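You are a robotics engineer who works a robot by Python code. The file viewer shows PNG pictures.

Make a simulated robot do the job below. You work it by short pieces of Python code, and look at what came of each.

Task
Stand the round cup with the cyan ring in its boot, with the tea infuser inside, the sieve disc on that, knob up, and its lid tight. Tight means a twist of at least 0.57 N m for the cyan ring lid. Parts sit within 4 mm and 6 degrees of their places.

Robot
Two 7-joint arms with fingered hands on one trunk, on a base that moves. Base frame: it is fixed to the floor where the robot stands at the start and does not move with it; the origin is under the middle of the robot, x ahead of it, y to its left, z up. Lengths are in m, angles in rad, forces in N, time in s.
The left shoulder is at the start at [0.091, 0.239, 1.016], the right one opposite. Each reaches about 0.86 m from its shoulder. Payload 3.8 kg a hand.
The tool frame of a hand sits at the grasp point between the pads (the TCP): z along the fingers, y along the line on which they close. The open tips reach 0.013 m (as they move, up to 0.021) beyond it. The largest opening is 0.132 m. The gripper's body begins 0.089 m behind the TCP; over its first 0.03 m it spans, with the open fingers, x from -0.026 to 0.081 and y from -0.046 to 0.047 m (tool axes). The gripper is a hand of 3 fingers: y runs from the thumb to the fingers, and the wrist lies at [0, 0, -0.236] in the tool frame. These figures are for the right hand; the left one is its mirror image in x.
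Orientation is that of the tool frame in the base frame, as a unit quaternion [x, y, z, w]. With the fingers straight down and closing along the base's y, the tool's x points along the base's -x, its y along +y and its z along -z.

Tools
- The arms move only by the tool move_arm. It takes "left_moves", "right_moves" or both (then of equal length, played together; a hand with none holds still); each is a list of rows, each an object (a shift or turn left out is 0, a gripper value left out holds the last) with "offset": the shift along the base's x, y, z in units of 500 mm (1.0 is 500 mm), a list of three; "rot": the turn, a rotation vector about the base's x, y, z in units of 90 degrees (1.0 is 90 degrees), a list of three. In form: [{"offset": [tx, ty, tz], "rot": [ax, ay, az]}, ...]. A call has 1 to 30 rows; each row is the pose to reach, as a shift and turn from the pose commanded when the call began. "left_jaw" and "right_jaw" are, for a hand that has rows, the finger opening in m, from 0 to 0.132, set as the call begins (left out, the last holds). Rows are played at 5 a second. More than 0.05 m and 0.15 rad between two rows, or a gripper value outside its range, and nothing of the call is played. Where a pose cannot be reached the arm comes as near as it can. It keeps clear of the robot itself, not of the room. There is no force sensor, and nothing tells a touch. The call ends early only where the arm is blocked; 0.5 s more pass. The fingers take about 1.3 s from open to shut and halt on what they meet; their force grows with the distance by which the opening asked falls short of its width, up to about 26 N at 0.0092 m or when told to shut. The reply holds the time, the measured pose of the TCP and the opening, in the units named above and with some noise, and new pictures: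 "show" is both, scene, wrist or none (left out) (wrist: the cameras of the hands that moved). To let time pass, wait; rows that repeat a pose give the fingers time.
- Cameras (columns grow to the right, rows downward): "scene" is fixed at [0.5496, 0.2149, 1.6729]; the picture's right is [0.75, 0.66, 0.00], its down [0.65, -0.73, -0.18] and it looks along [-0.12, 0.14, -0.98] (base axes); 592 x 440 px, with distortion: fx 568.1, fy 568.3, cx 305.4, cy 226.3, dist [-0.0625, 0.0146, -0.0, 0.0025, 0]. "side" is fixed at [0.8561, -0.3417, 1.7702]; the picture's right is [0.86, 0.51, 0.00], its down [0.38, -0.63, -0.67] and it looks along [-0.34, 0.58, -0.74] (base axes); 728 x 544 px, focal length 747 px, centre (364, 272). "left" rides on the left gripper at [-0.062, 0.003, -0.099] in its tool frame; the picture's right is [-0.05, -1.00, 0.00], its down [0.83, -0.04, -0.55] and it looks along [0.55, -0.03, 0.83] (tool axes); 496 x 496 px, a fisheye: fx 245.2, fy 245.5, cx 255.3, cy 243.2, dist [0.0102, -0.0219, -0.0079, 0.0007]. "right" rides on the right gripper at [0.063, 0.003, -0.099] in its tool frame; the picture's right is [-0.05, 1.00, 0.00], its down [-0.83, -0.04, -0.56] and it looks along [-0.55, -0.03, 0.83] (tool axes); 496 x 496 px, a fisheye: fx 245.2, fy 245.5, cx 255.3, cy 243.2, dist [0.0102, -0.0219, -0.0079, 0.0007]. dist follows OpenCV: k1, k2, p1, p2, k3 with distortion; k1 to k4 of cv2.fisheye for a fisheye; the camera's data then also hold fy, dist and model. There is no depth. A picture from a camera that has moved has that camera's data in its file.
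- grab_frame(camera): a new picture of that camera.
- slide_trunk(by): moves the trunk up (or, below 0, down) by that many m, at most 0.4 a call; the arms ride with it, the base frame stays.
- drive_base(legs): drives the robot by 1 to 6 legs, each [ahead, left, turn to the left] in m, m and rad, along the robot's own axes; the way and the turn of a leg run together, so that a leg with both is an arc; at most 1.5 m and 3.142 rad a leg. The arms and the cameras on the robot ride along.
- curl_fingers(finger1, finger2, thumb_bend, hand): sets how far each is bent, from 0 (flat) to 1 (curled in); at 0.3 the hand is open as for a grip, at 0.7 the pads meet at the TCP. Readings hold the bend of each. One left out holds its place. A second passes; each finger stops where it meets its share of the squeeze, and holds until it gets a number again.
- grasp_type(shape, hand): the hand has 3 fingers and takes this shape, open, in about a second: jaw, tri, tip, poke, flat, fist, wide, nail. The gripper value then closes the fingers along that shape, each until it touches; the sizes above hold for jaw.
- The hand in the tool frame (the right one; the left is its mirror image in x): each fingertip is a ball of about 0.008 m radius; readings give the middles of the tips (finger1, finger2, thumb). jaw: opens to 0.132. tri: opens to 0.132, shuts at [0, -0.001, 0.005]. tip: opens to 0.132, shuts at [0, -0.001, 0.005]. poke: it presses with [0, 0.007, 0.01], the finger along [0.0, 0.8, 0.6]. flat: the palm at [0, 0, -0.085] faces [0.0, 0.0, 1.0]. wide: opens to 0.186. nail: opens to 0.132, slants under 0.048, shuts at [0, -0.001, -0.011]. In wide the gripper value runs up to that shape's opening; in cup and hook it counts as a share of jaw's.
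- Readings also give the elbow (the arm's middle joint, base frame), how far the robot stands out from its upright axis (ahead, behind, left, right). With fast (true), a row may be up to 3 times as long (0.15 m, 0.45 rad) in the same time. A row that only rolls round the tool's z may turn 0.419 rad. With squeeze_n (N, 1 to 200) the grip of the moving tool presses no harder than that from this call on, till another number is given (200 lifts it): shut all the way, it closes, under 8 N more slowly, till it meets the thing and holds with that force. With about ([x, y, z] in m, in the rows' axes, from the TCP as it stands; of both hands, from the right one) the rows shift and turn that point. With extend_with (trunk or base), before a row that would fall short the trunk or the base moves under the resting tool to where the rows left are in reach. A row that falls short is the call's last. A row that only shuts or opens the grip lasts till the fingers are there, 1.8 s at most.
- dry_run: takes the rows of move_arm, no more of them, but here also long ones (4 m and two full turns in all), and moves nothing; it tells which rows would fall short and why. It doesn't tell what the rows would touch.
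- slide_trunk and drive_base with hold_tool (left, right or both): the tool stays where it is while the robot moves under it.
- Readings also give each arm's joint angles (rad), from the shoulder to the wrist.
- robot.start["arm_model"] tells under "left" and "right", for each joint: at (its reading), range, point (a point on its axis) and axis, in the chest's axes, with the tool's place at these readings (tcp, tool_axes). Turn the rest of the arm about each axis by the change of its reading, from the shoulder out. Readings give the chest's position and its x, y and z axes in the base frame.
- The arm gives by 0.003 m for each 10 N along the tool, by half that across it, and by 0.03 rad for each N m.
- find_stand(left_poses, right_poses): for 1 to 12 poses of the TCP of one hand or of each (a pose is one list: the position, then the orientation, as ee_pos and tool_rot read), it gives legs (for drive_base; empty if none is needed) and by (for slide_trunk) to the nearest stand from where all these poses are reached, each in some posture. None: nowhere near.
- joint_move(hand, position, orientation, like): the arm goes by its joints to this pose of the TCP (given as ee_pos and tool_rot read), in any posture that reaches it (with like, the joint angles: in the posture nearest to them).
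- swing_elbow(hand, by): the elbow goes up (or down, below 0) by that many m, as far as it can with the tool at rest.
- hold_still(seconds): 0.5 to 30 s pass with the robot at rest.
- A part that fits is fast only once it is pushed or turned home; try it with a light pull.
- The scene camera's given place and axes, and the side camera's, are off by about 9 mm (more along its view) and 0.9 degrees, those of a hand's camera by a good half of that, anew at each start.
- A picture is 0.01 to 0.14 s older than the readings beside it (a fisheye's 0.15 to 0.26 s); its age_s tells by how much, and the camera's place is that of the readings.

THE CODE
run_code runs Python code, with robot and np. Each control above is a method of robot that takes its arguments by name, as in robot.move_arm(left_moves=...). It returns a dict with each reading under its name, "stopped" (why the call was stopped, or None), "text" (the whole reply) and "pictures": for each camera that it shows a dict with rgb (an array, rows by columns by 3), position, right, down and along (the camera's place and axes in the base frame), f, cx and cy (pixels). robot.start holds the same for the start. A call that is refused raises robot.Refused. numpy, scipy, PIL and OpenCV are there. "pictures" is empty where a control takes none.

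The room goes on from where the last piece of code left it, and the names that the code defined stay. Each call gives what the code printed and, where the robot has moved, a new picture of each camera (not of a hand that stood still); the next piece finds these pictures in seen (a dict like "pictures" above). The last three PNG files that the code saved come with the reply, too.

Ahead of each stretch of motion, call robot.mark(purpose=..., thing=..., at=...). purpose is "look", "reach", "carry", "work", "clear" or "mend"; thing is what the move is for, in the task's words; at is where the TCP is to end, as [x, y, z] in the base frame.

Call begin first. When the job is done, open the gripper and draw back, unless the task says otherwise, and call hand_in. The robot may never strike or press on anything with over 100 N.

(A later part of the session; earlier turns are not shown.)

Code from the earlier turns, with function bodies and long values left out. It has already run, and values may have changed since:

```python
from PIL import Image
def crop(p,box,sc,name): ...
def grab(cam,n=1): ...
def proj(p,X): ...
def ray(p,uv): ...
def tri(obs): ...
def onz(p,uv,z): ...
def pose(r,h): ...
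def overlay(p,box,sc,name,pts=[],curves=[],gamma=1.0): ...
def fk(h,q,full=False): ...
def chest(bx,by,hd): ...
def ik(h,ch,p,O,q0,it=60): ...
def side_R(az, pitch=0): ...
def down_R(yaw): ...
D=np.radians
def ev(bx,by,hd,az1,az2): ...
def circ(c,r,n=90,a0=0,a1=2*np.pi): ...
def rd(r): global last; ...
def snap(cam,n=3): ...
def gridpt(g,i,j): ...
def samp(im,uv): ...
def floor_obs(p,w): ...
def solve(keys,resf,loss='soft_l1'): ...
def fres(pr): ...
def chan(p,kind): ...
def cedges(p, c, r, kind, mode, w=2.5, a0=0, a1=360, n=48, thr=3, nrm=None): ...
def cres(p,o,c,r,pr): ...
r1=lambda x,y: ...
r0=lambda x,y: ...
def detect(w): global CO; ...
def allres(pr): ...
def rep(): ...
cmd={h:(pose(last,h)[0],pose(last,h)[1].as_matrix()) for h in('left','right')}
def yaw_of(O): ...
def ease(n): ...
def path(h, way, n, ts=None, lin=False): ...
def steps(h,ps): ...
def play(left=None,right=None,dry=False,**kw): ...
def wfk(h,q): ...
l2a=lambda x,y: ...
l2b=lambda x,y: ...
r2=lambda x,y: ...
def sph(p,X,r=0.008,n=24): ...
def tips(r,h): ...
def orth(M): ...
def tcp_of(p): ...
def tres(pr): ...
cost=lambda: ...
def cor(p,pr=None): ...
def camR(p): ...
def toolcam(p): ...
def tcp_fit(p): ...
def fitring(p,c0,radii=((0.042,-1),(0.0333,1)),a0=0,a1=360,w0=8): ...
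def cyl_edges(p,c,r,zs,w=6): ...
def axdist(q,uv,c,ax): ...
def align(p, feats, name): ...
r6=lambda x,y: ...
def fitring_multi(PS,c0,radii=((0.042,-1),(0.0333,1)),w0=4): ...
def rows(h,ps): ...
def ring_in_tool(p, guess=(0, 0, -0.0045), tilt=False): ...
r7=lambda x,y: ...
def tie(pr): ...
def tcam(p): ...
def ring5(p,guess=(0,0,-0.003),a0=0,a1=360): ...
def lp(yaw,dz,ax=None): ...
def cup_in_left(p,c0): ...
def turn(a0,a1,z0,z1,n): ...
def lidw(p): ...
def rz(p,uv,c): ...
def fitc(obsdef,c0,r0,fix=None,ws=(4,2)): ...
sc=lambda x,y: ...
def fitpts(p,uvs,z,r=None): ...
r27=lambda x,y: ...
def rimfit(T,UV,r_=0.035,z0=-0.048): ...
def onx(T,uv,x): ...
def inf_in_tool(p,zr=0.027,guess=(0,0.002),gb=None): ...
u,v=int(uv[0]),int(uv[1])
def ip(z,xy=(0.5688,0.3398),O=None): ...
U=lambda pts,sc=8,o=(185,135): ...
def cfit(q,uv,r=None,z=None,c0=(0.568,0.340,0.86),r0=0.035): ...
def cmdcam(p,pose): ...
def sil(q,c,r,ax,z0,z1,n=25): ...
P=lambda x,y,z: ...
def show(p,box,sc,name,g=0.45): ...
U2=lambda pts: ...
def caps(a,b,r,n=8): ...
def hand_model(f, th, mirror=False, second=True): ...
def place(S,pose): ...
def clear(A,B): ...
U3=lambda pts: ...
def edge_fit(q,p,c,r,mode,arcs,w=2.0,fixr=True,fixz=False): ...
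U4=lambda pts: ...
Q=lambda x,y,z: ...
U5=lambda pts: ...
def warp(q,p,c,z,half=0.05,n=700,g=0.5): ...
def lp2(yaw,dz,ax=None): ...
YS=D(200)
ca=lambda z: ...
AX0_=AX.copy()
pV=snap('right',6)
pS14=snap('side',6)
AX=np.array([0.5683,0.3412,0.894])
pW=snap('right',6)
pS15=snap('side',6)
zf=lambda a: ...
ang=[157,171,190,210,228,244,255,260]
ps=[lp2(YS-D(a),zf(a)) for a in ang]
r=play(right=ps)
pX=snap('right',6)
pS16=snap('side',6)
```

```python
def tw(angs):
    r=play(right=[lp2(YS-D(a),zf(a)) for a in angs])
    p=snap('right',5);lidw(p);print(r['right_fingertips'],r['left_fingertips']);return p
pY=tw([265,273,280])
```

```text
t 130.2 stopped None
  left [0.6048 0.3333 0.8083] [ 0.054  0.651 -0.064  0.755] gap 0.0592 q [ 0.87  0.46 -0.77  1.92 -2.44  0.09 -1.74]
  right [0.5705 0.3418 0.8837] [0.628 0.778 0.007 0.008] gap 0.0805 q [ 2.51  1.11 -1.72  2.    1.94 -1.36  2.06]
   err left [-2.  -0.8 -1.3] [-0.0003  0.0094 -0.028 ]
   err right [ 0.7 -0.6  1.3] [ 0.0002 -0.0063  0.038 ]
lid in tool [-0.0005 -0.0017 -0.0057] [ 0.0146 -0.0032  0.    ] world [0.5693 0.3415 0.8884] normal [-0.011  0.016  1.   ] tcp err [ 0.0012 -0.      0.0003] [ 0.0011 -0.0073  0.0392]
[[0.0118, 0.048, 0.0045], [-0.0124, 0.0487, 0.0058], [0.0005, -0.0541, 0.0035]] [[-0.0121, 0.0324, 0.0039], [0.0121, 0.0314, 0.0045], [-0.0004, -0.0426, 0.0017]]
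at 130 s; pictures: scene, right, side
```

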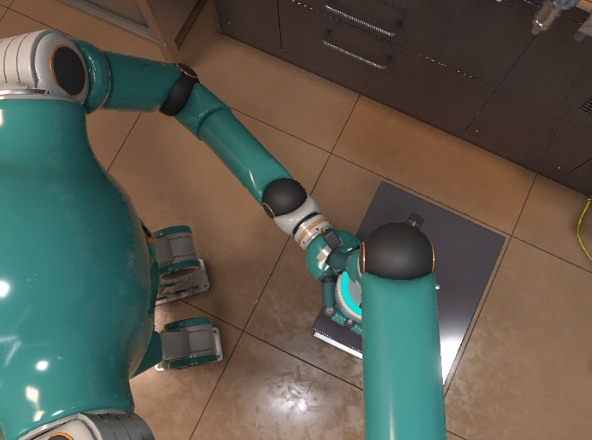

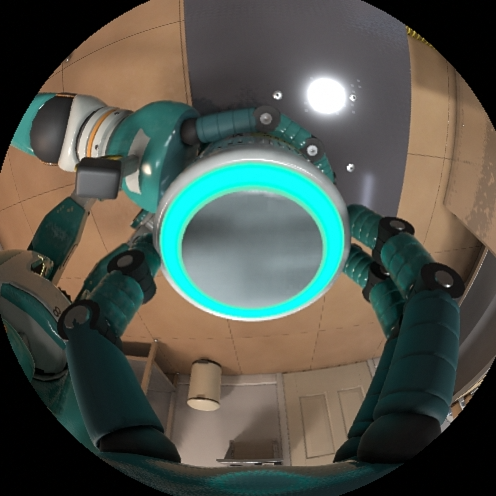

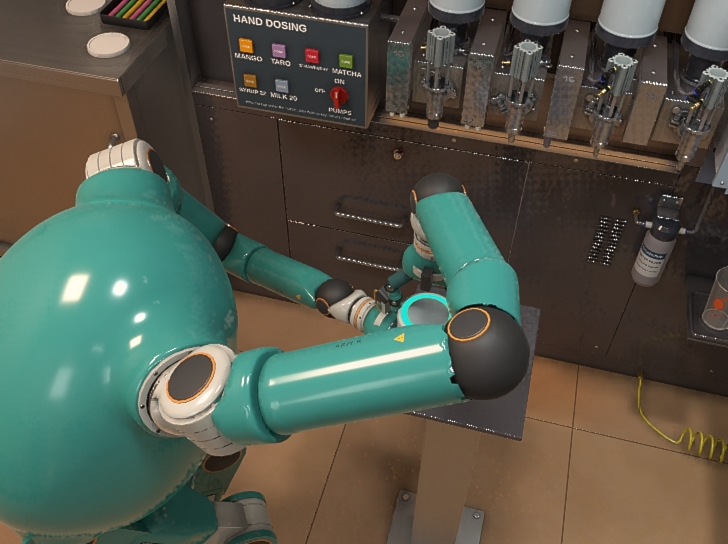

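```python
pZ=tw([282,283,283])
```

```text
t 131.1 stopped None
  left [0.6048 0.3344 0.8102] [ 0.055  0.65  -0.066  0.755] gap 0.0591 q [ 0.88  0.47 -0.78  1.92 -2.44  0.09 -1.74]
  right [0.5704 0.3422 0.8837] [0.648 0.761 0.008 0.006] gap 0.0806 q [ 2.51  1.12 -1.72  2.    1.94 -1.35  2.11]
   err left [-2.   0.3  0.6] [-0.0015  0.008  -0.0324]
   err right [ 0.6 -0.2  1.3] [ 0.0037 -0.0046  0.0379]
lid in tool [-0.0006 -0.0017 -0.0057] [0.0141 0.001  0.    ] world [0.5689 0.3429 0.8886] normal [-0.009  0.008  1.   ] tcp err [0.0008 0.0014 0.0006] [ 0.0047 -0.0059  0.0367]
[[0.0118, 0.048, 0.0045], [-0.0124, 0.0487, 0.0058], [0.0005, -0.0541, 0.0035]] [[-0.0121, 0.0324, 0.0039], [0.0121, 0.0314, 0.0045], [-0.0004, -0.0426, 0.0017]]
at 131 s; pictures: scene, right, side
```

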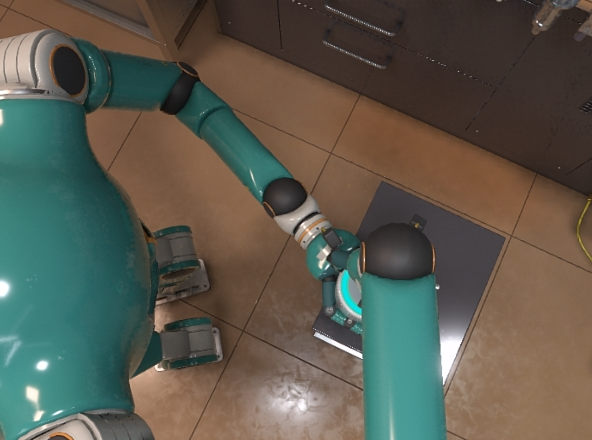

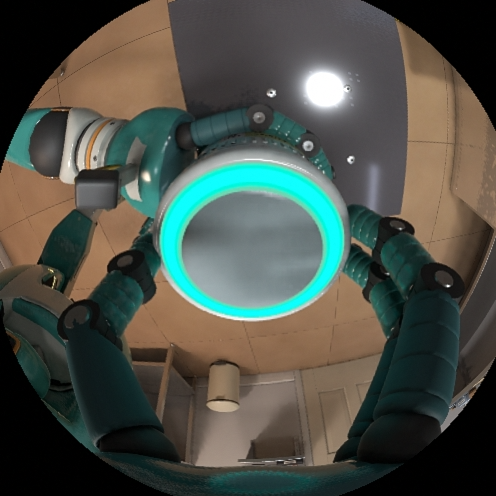

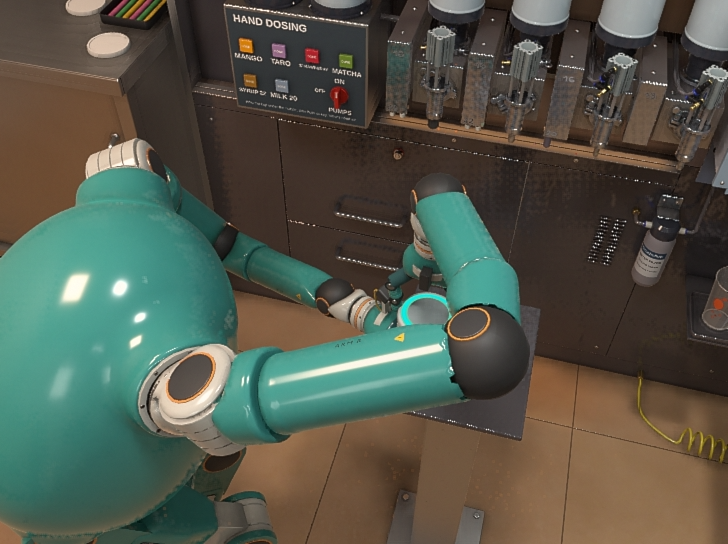

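```python
L0_=snap('left',3)
pZ2=tw([286,289,289])
L1_=snap('left',3)
Image.fromarray(np.hstack([L0_['rgb'],L1_['rgb']])).save('a.png')
```

```text
t 131.8 stopped None
  left [0.6043 0.3344 0.8104] [ 0.06   0.649 -0.068  0.755] gap 0.0592 q [ 0.89  0.48 -0.79  1.92 -2.43  0.07 -1.73]
  right [0.5701 0.342  0.8836] [0.682 0.732 0.006 0.006] gap 0.081 q [ 2.52  1.11 -1.73  2.    1.95 -1.35  2.2 ]
   err left [-2.5  0.3  0.8] [ 0.0034  0.0061 -0.042 ]
   err right [ 0.1 -0.2  1.4] [-0.0003 -0.002   0.0532]
lid in tool [-0.0007 -0.0017 -0.0057] [ 0.0161 -0.0042  0.    ] world [0.5694 0.3426 0.8875] normal [-0.005  0.015  1.   ] tcp err [ 0.0012  0.0012 -0.0004] [ 0.0009 -0.0048  0.0549]
[[0.0121, 0.0496, 0.005], [-0.0124, 0.0487, 0.0058], [0.0005, -0.0541, 0.0035]] [[-0.0116, 0.0321, 0.0033], [0.0121, 0.0314, 0.0045], [0.0003, -0.0432, 0.0028]]
at 132 s; pictures: scene, right, side, a.png
```

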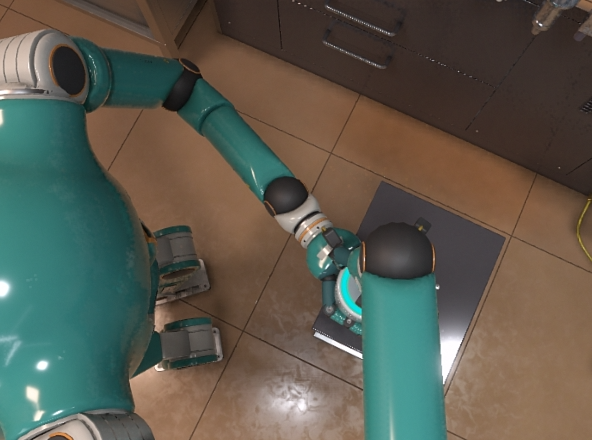

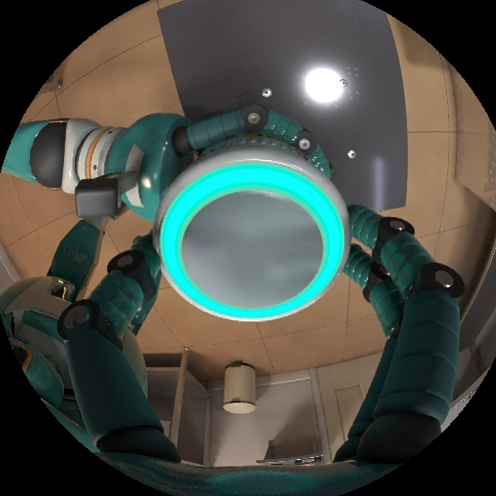

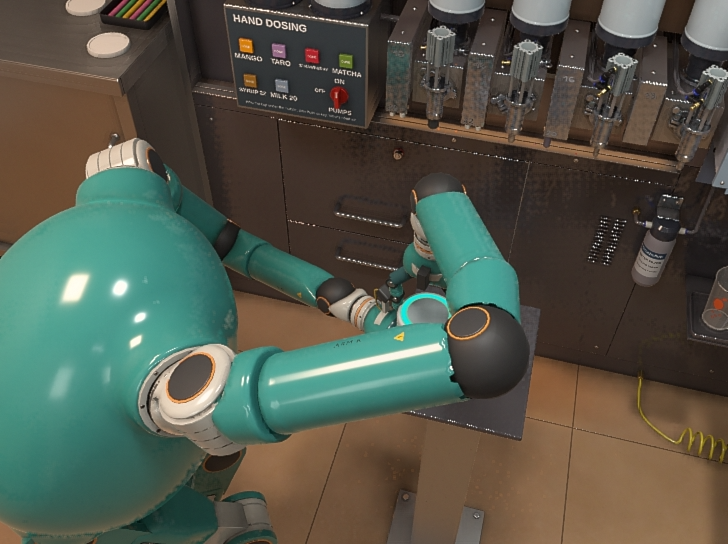

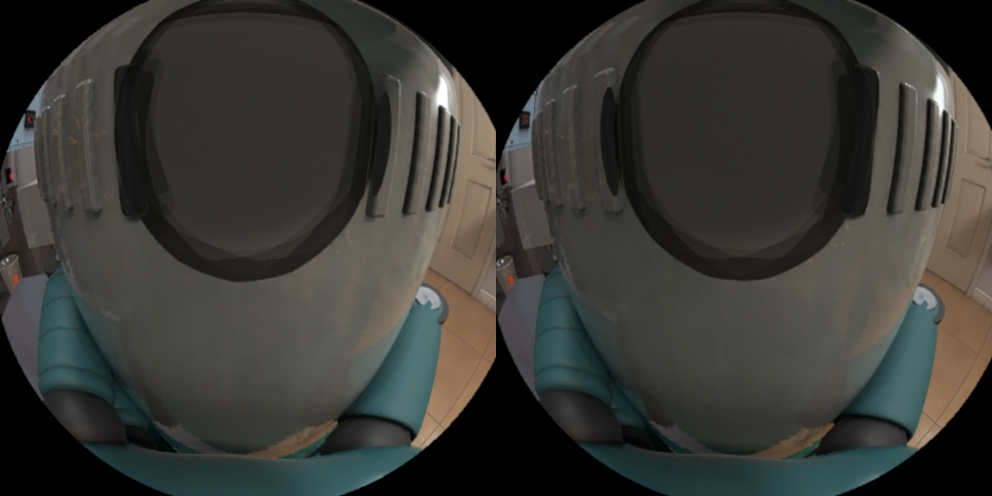

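```python
robot.mark(purpose='clear',thing='cyan ring lid',at=[0.60,0.20,1.02])
pR0,OR0=lp2(YS-D(286),zf(286))
ps=[(pR0,OR0),(pR0+[0,0,0.001],OR0),(pR0+[0,0,0.006],OR0),(pR0+[0,0,0.02],OR0),(pR0+[0,0,0.04],OR0),(pR0+[0,0,0.06],OR0)]
r=play(right=ps,right_jaw=0.108)
pL0,OL0=cmd['left']
bk=np.array([-0.990,0.139,0.0])
n=9
lps=[(pL0,OL0)]*3+[(pL0+bk*0.125*s+[0,0,0.025*s*s],OL0) for s in ease(n)]
rps=path('right',[(cmd['right'][0]+[0.01,-0.03,0.05],down_R(D(-70))),(np.array([0.61,0.17,1.03]),down_R(D(-25)))],12)
print(steps('left',lps),steps('right',rps))
r=play(left=lps,right=rps,dry=True)
pa=snap('right',4);lidw_=ring5(pa,guess=(0,-0.002,0.054));t_,O_=tcp_fit(pa);print((t_+O_@lidw_[0]).round(4))
```

```text
t 133.5 stopped None
  left [0.6059 0.3347 0.8093] [ 0.049  0.65  -0.052  0.756] gap 0.0599 q [ 0.84  0.43 -0.75  1.92 -2.47  0.11 -1.75]
  right [0.5697 0.342  0.9443] [0.682 0.731 0.006 0.006] gap 0.1068 q [ 2.61  1.13 -1.68  1.94  2.05 -1.47  2.15]
   err left [-0.9  0.6 -0.3] [ 0.0074  0.0061 -0.0033]
   err right [-0.2 -0.3  2. ] [ 0.0006 -0.002  -0.0005]
(np.float64(0.022), 0.0) (np.float64(0.025), 0.118)
every row is in reach
left fingertips at the last pose, as now bent (base frame): [[0.489, 0.383, 0.847], [0.493, 0.382, 0.823], [0.479, 0.308, 0.835]]
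right fingertips at the last pose, as now bent (base frame): [[0.626, 0.231, 1.025], [0.648, 0.221, 1.025], [0.584, 0.111, 1.026]]
[0.5679 0.3418 0.8881]
at 134 s; pictures: scene, right, left, side
```

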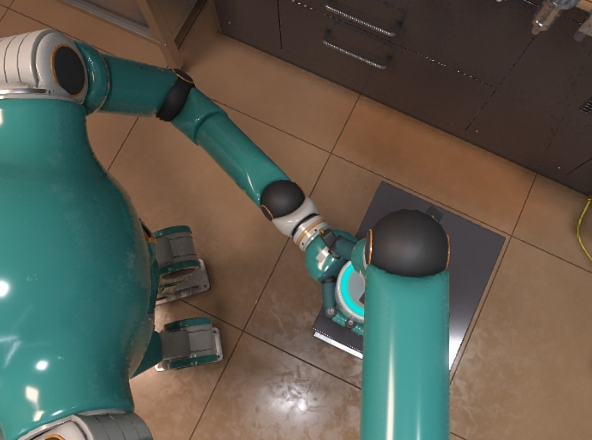

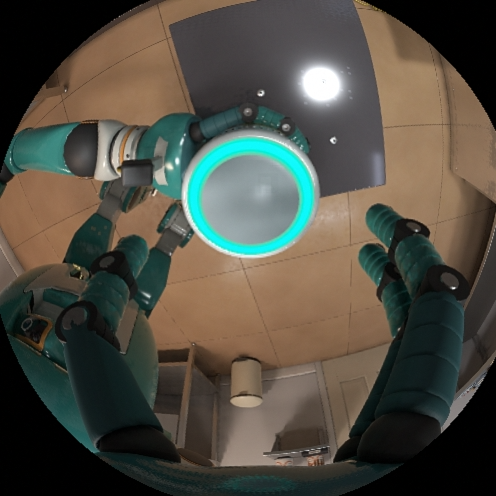

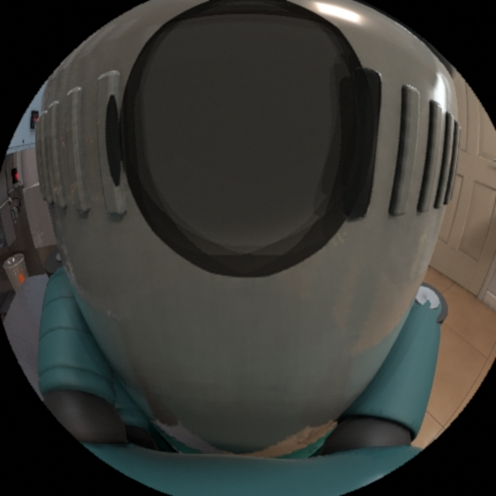

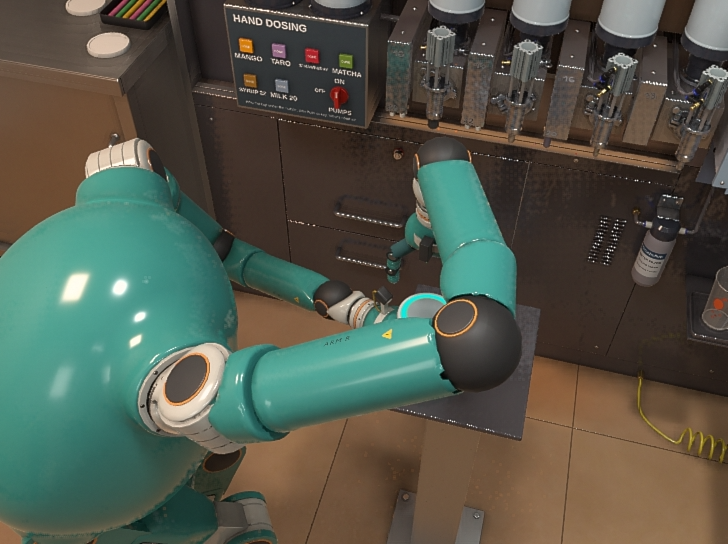

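```python
robot.mark(purpose='clear',thing='round cup with the cyan ring',at=[float(x) for x in lps[-1][0]])
r=play(left=lps,right=rps,left_jaw=0.132)
fC=snap('scene',8);fS=snap('side',8);fL=snap('left',6);fR=snap('right',6)
show(fS,(u-70,v-50,u+80,v+130),6,'a.png',0.8)
Image.fromarray(fL['rgb']).resize((992,992),Image.BICUBIC).save('b.png')
show(fC,(290,170,510,390),4,'c.png',0.8)
```

```text
t 136.3 stopped None
  left [0.4824 0.352  0.836 ] [ 0.044  0.649 -0.053  0.758] gap 0.1306 q [ 0.61  0.75 -0.65  2.27 -2.4   0.06 -1.71]
  right [0.6099 0.1691 1.0295] [ 0.216  0.976  0.001 -0.001] gap 0.1068 q [ 2.66  1.66 -1.37  2.23  2.28 -1.82  1.05]
   err left [-0.7  0.5  1.4] [-0.0018  0.0026  0.0018]
   err right [-0.1 -0.9 -0.5] [0.0024 0.0015 0.0007]
at 136 s; pictures: scene, right, left, side, a.png, b.png, c.png
```

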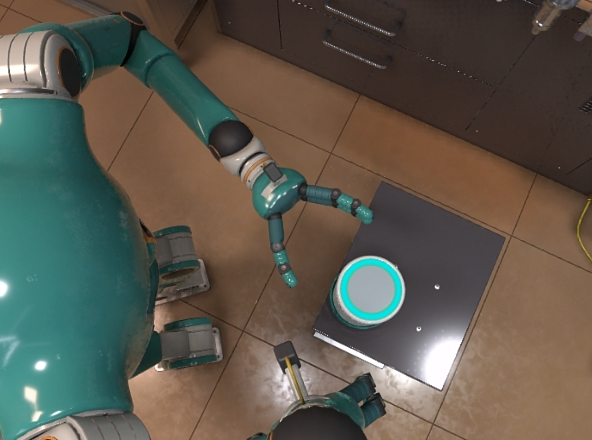

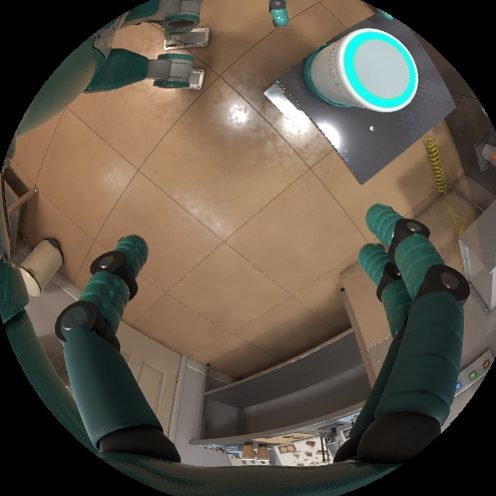

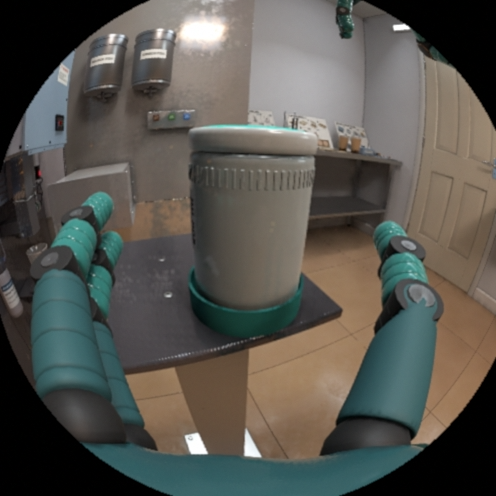

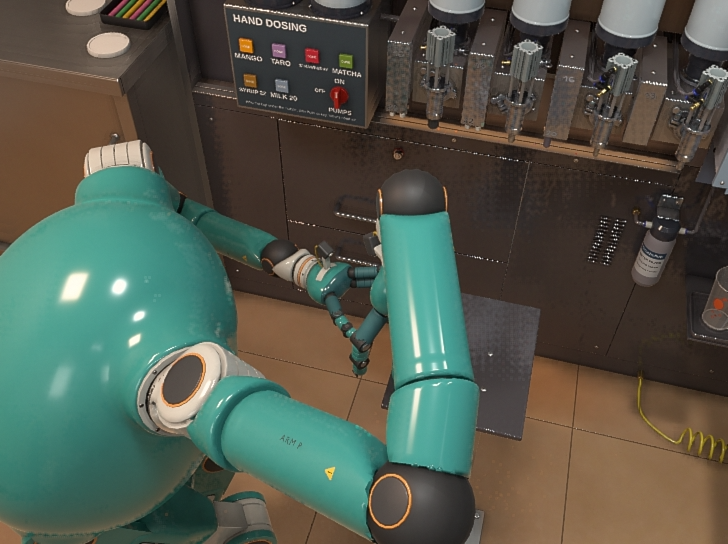

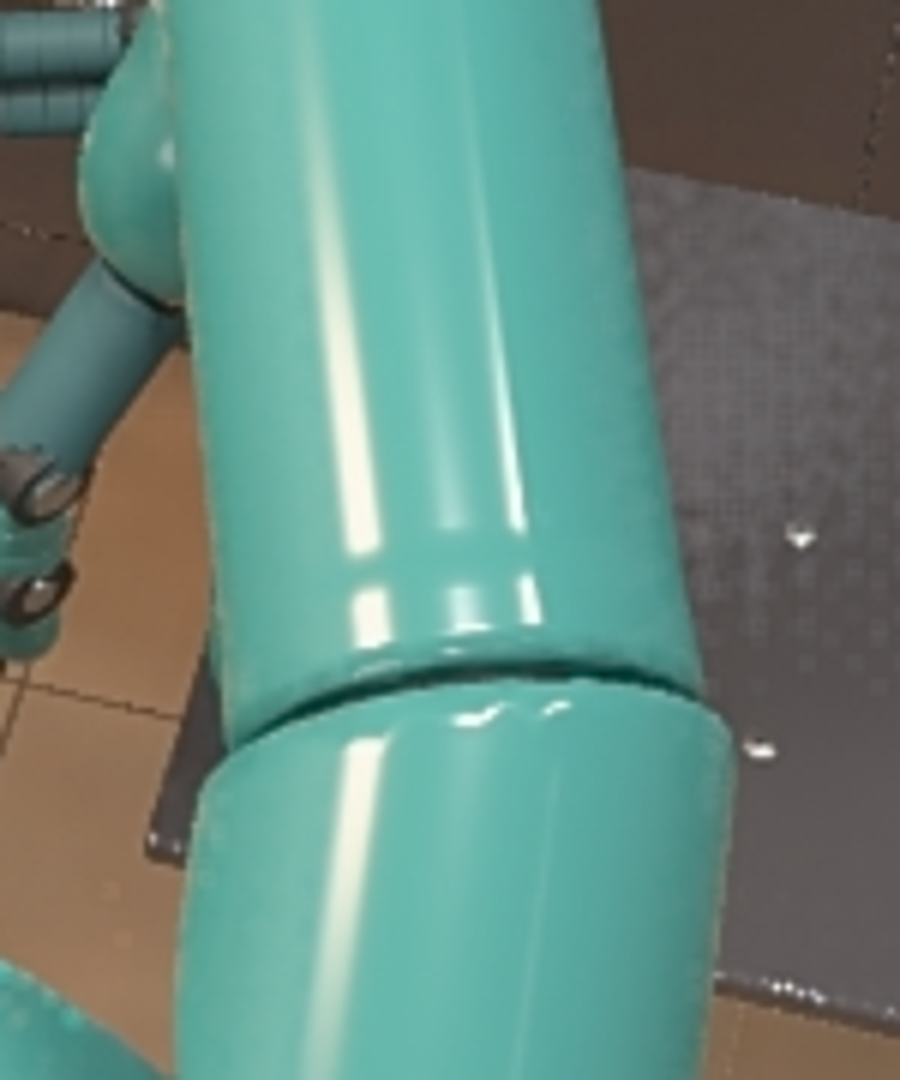

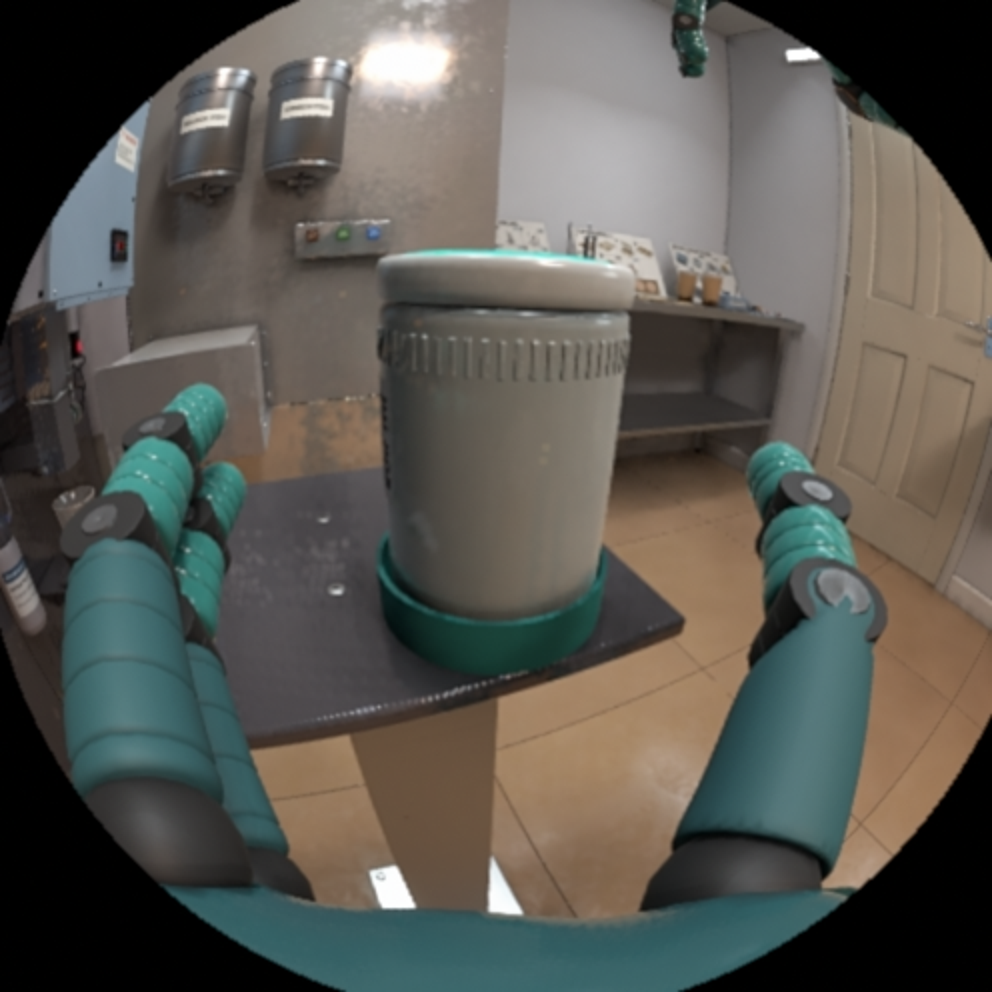

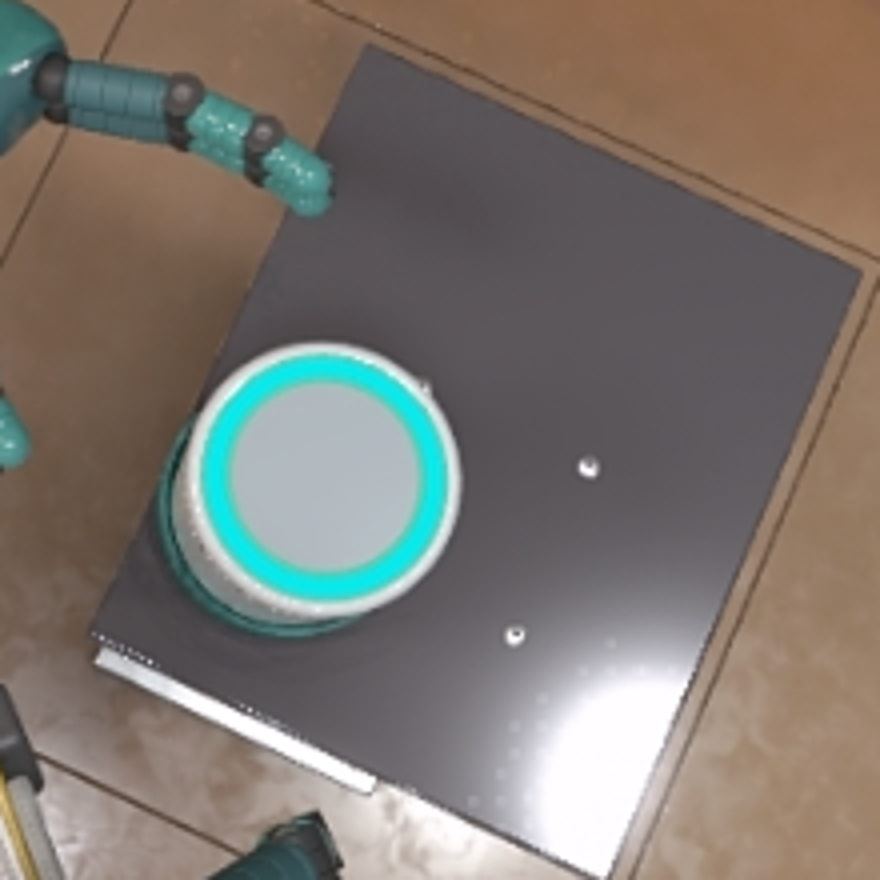

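```python
qq=cor(fC)
c,e=fitring(fC,np.array([0.569,0.341,0.888]),((0.0418,-1),(0.0336,1)),0,360);print('lid (scene)',np.round(c,4),e)
lidc=edge_fit(qq,fC,[0.569,0.341,0.884],0.047,-1,[(0,170)],w=2,fixr=False,fixz=True);print(lidc)
U6=lambda pts:U(pts,4,(290,170))
bo=U6([(190,420),(168,460),(160,505),(166,550),(190,595),(235,627),(285,637),(330,632),(358,618)])
for z in(0.756,0.76):print(z,cfit(qq,bo,z=z))
ql_=cor(fL)
show(fL,(175,240,320,350),8,'a.png',0.6)
Image.fromarray(warp(qq,fC,[0.569,0.341],0.758,half=0.07,n=840,g=0.6)).save('b.png')
show(fR,(290,20,430,130),8,'c.png',0.6)
```

```text
lid (scene) [0.5703 0.337  0.8883] 0.0952316211932103
(array([0.5704, 0.337 , 0.884 , 0.0472]), np.float64(0.11), 43)
0.756 (array([0.57 , 0.337, 0.756]), np.float64(0.0517), array([ 0.6, -0.4, -0.7, -0.1,  0.8,  0.3, -0.5,  0.1, -0.1]))
0.76 (array([0.5699, 0.3365, 0.76  ]), np.float64(0.0515), array([ 0.6, -0.4, -0.7, -0.1,  0.8,  0.3, -0.5,  0.1, -0.1]))
at 136 s; pictures: a.png, b.png, c.png
```

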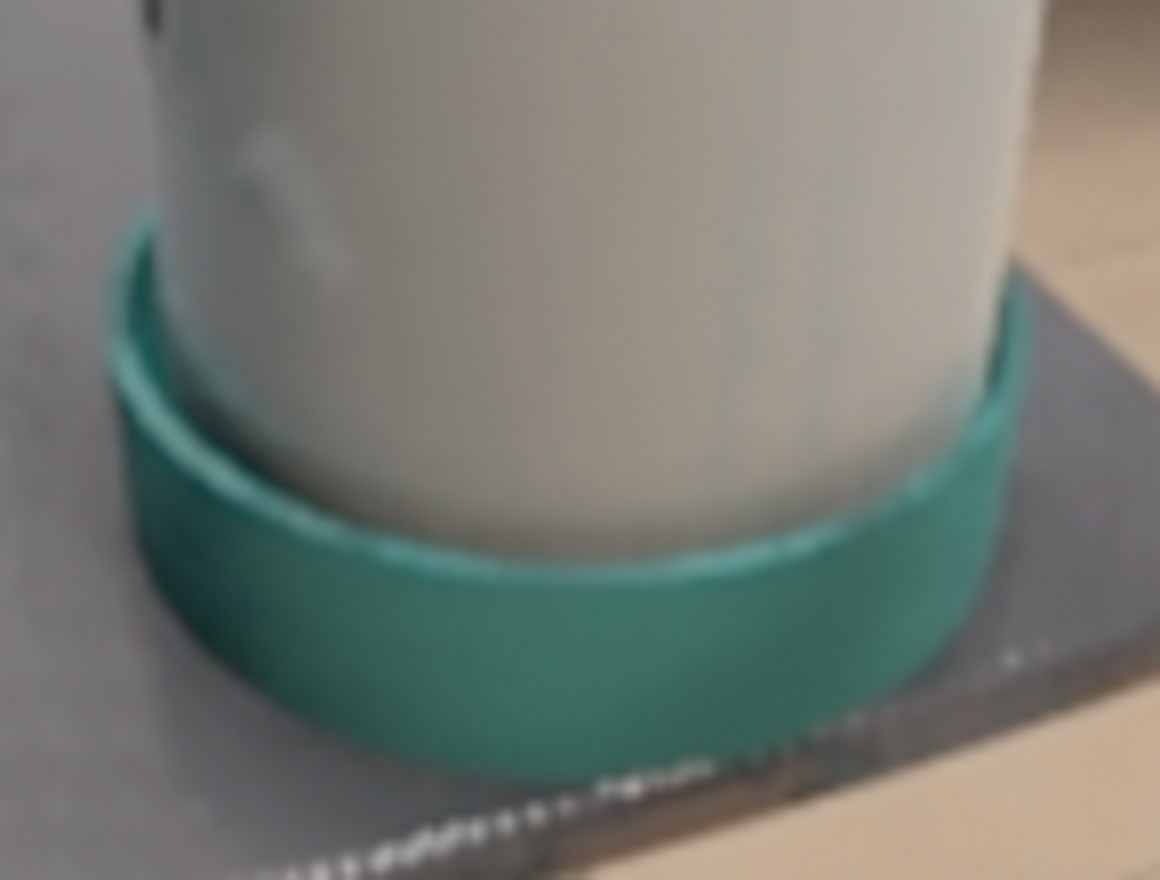

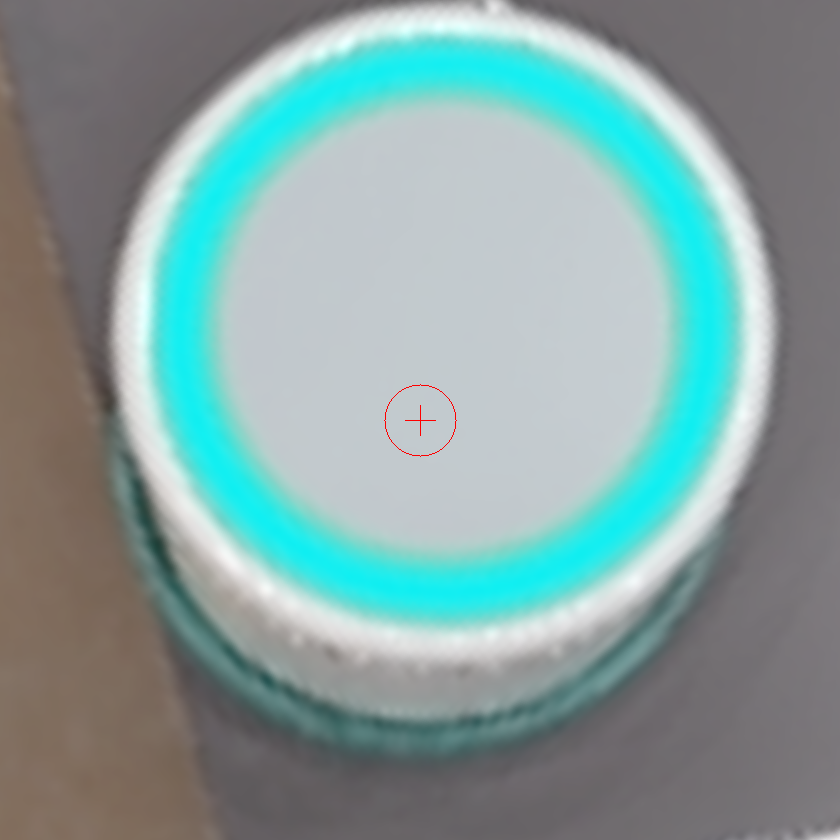

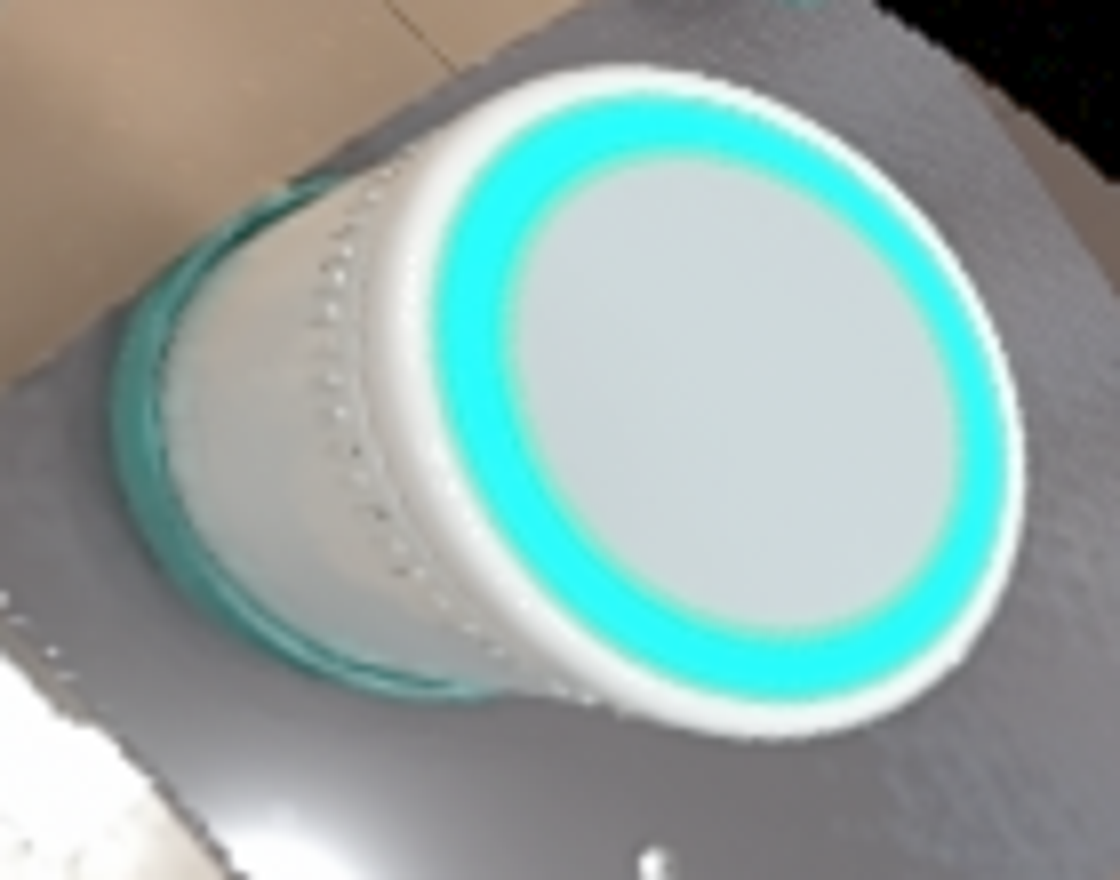

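Request:
hand_in()

```text
Handed in.
```

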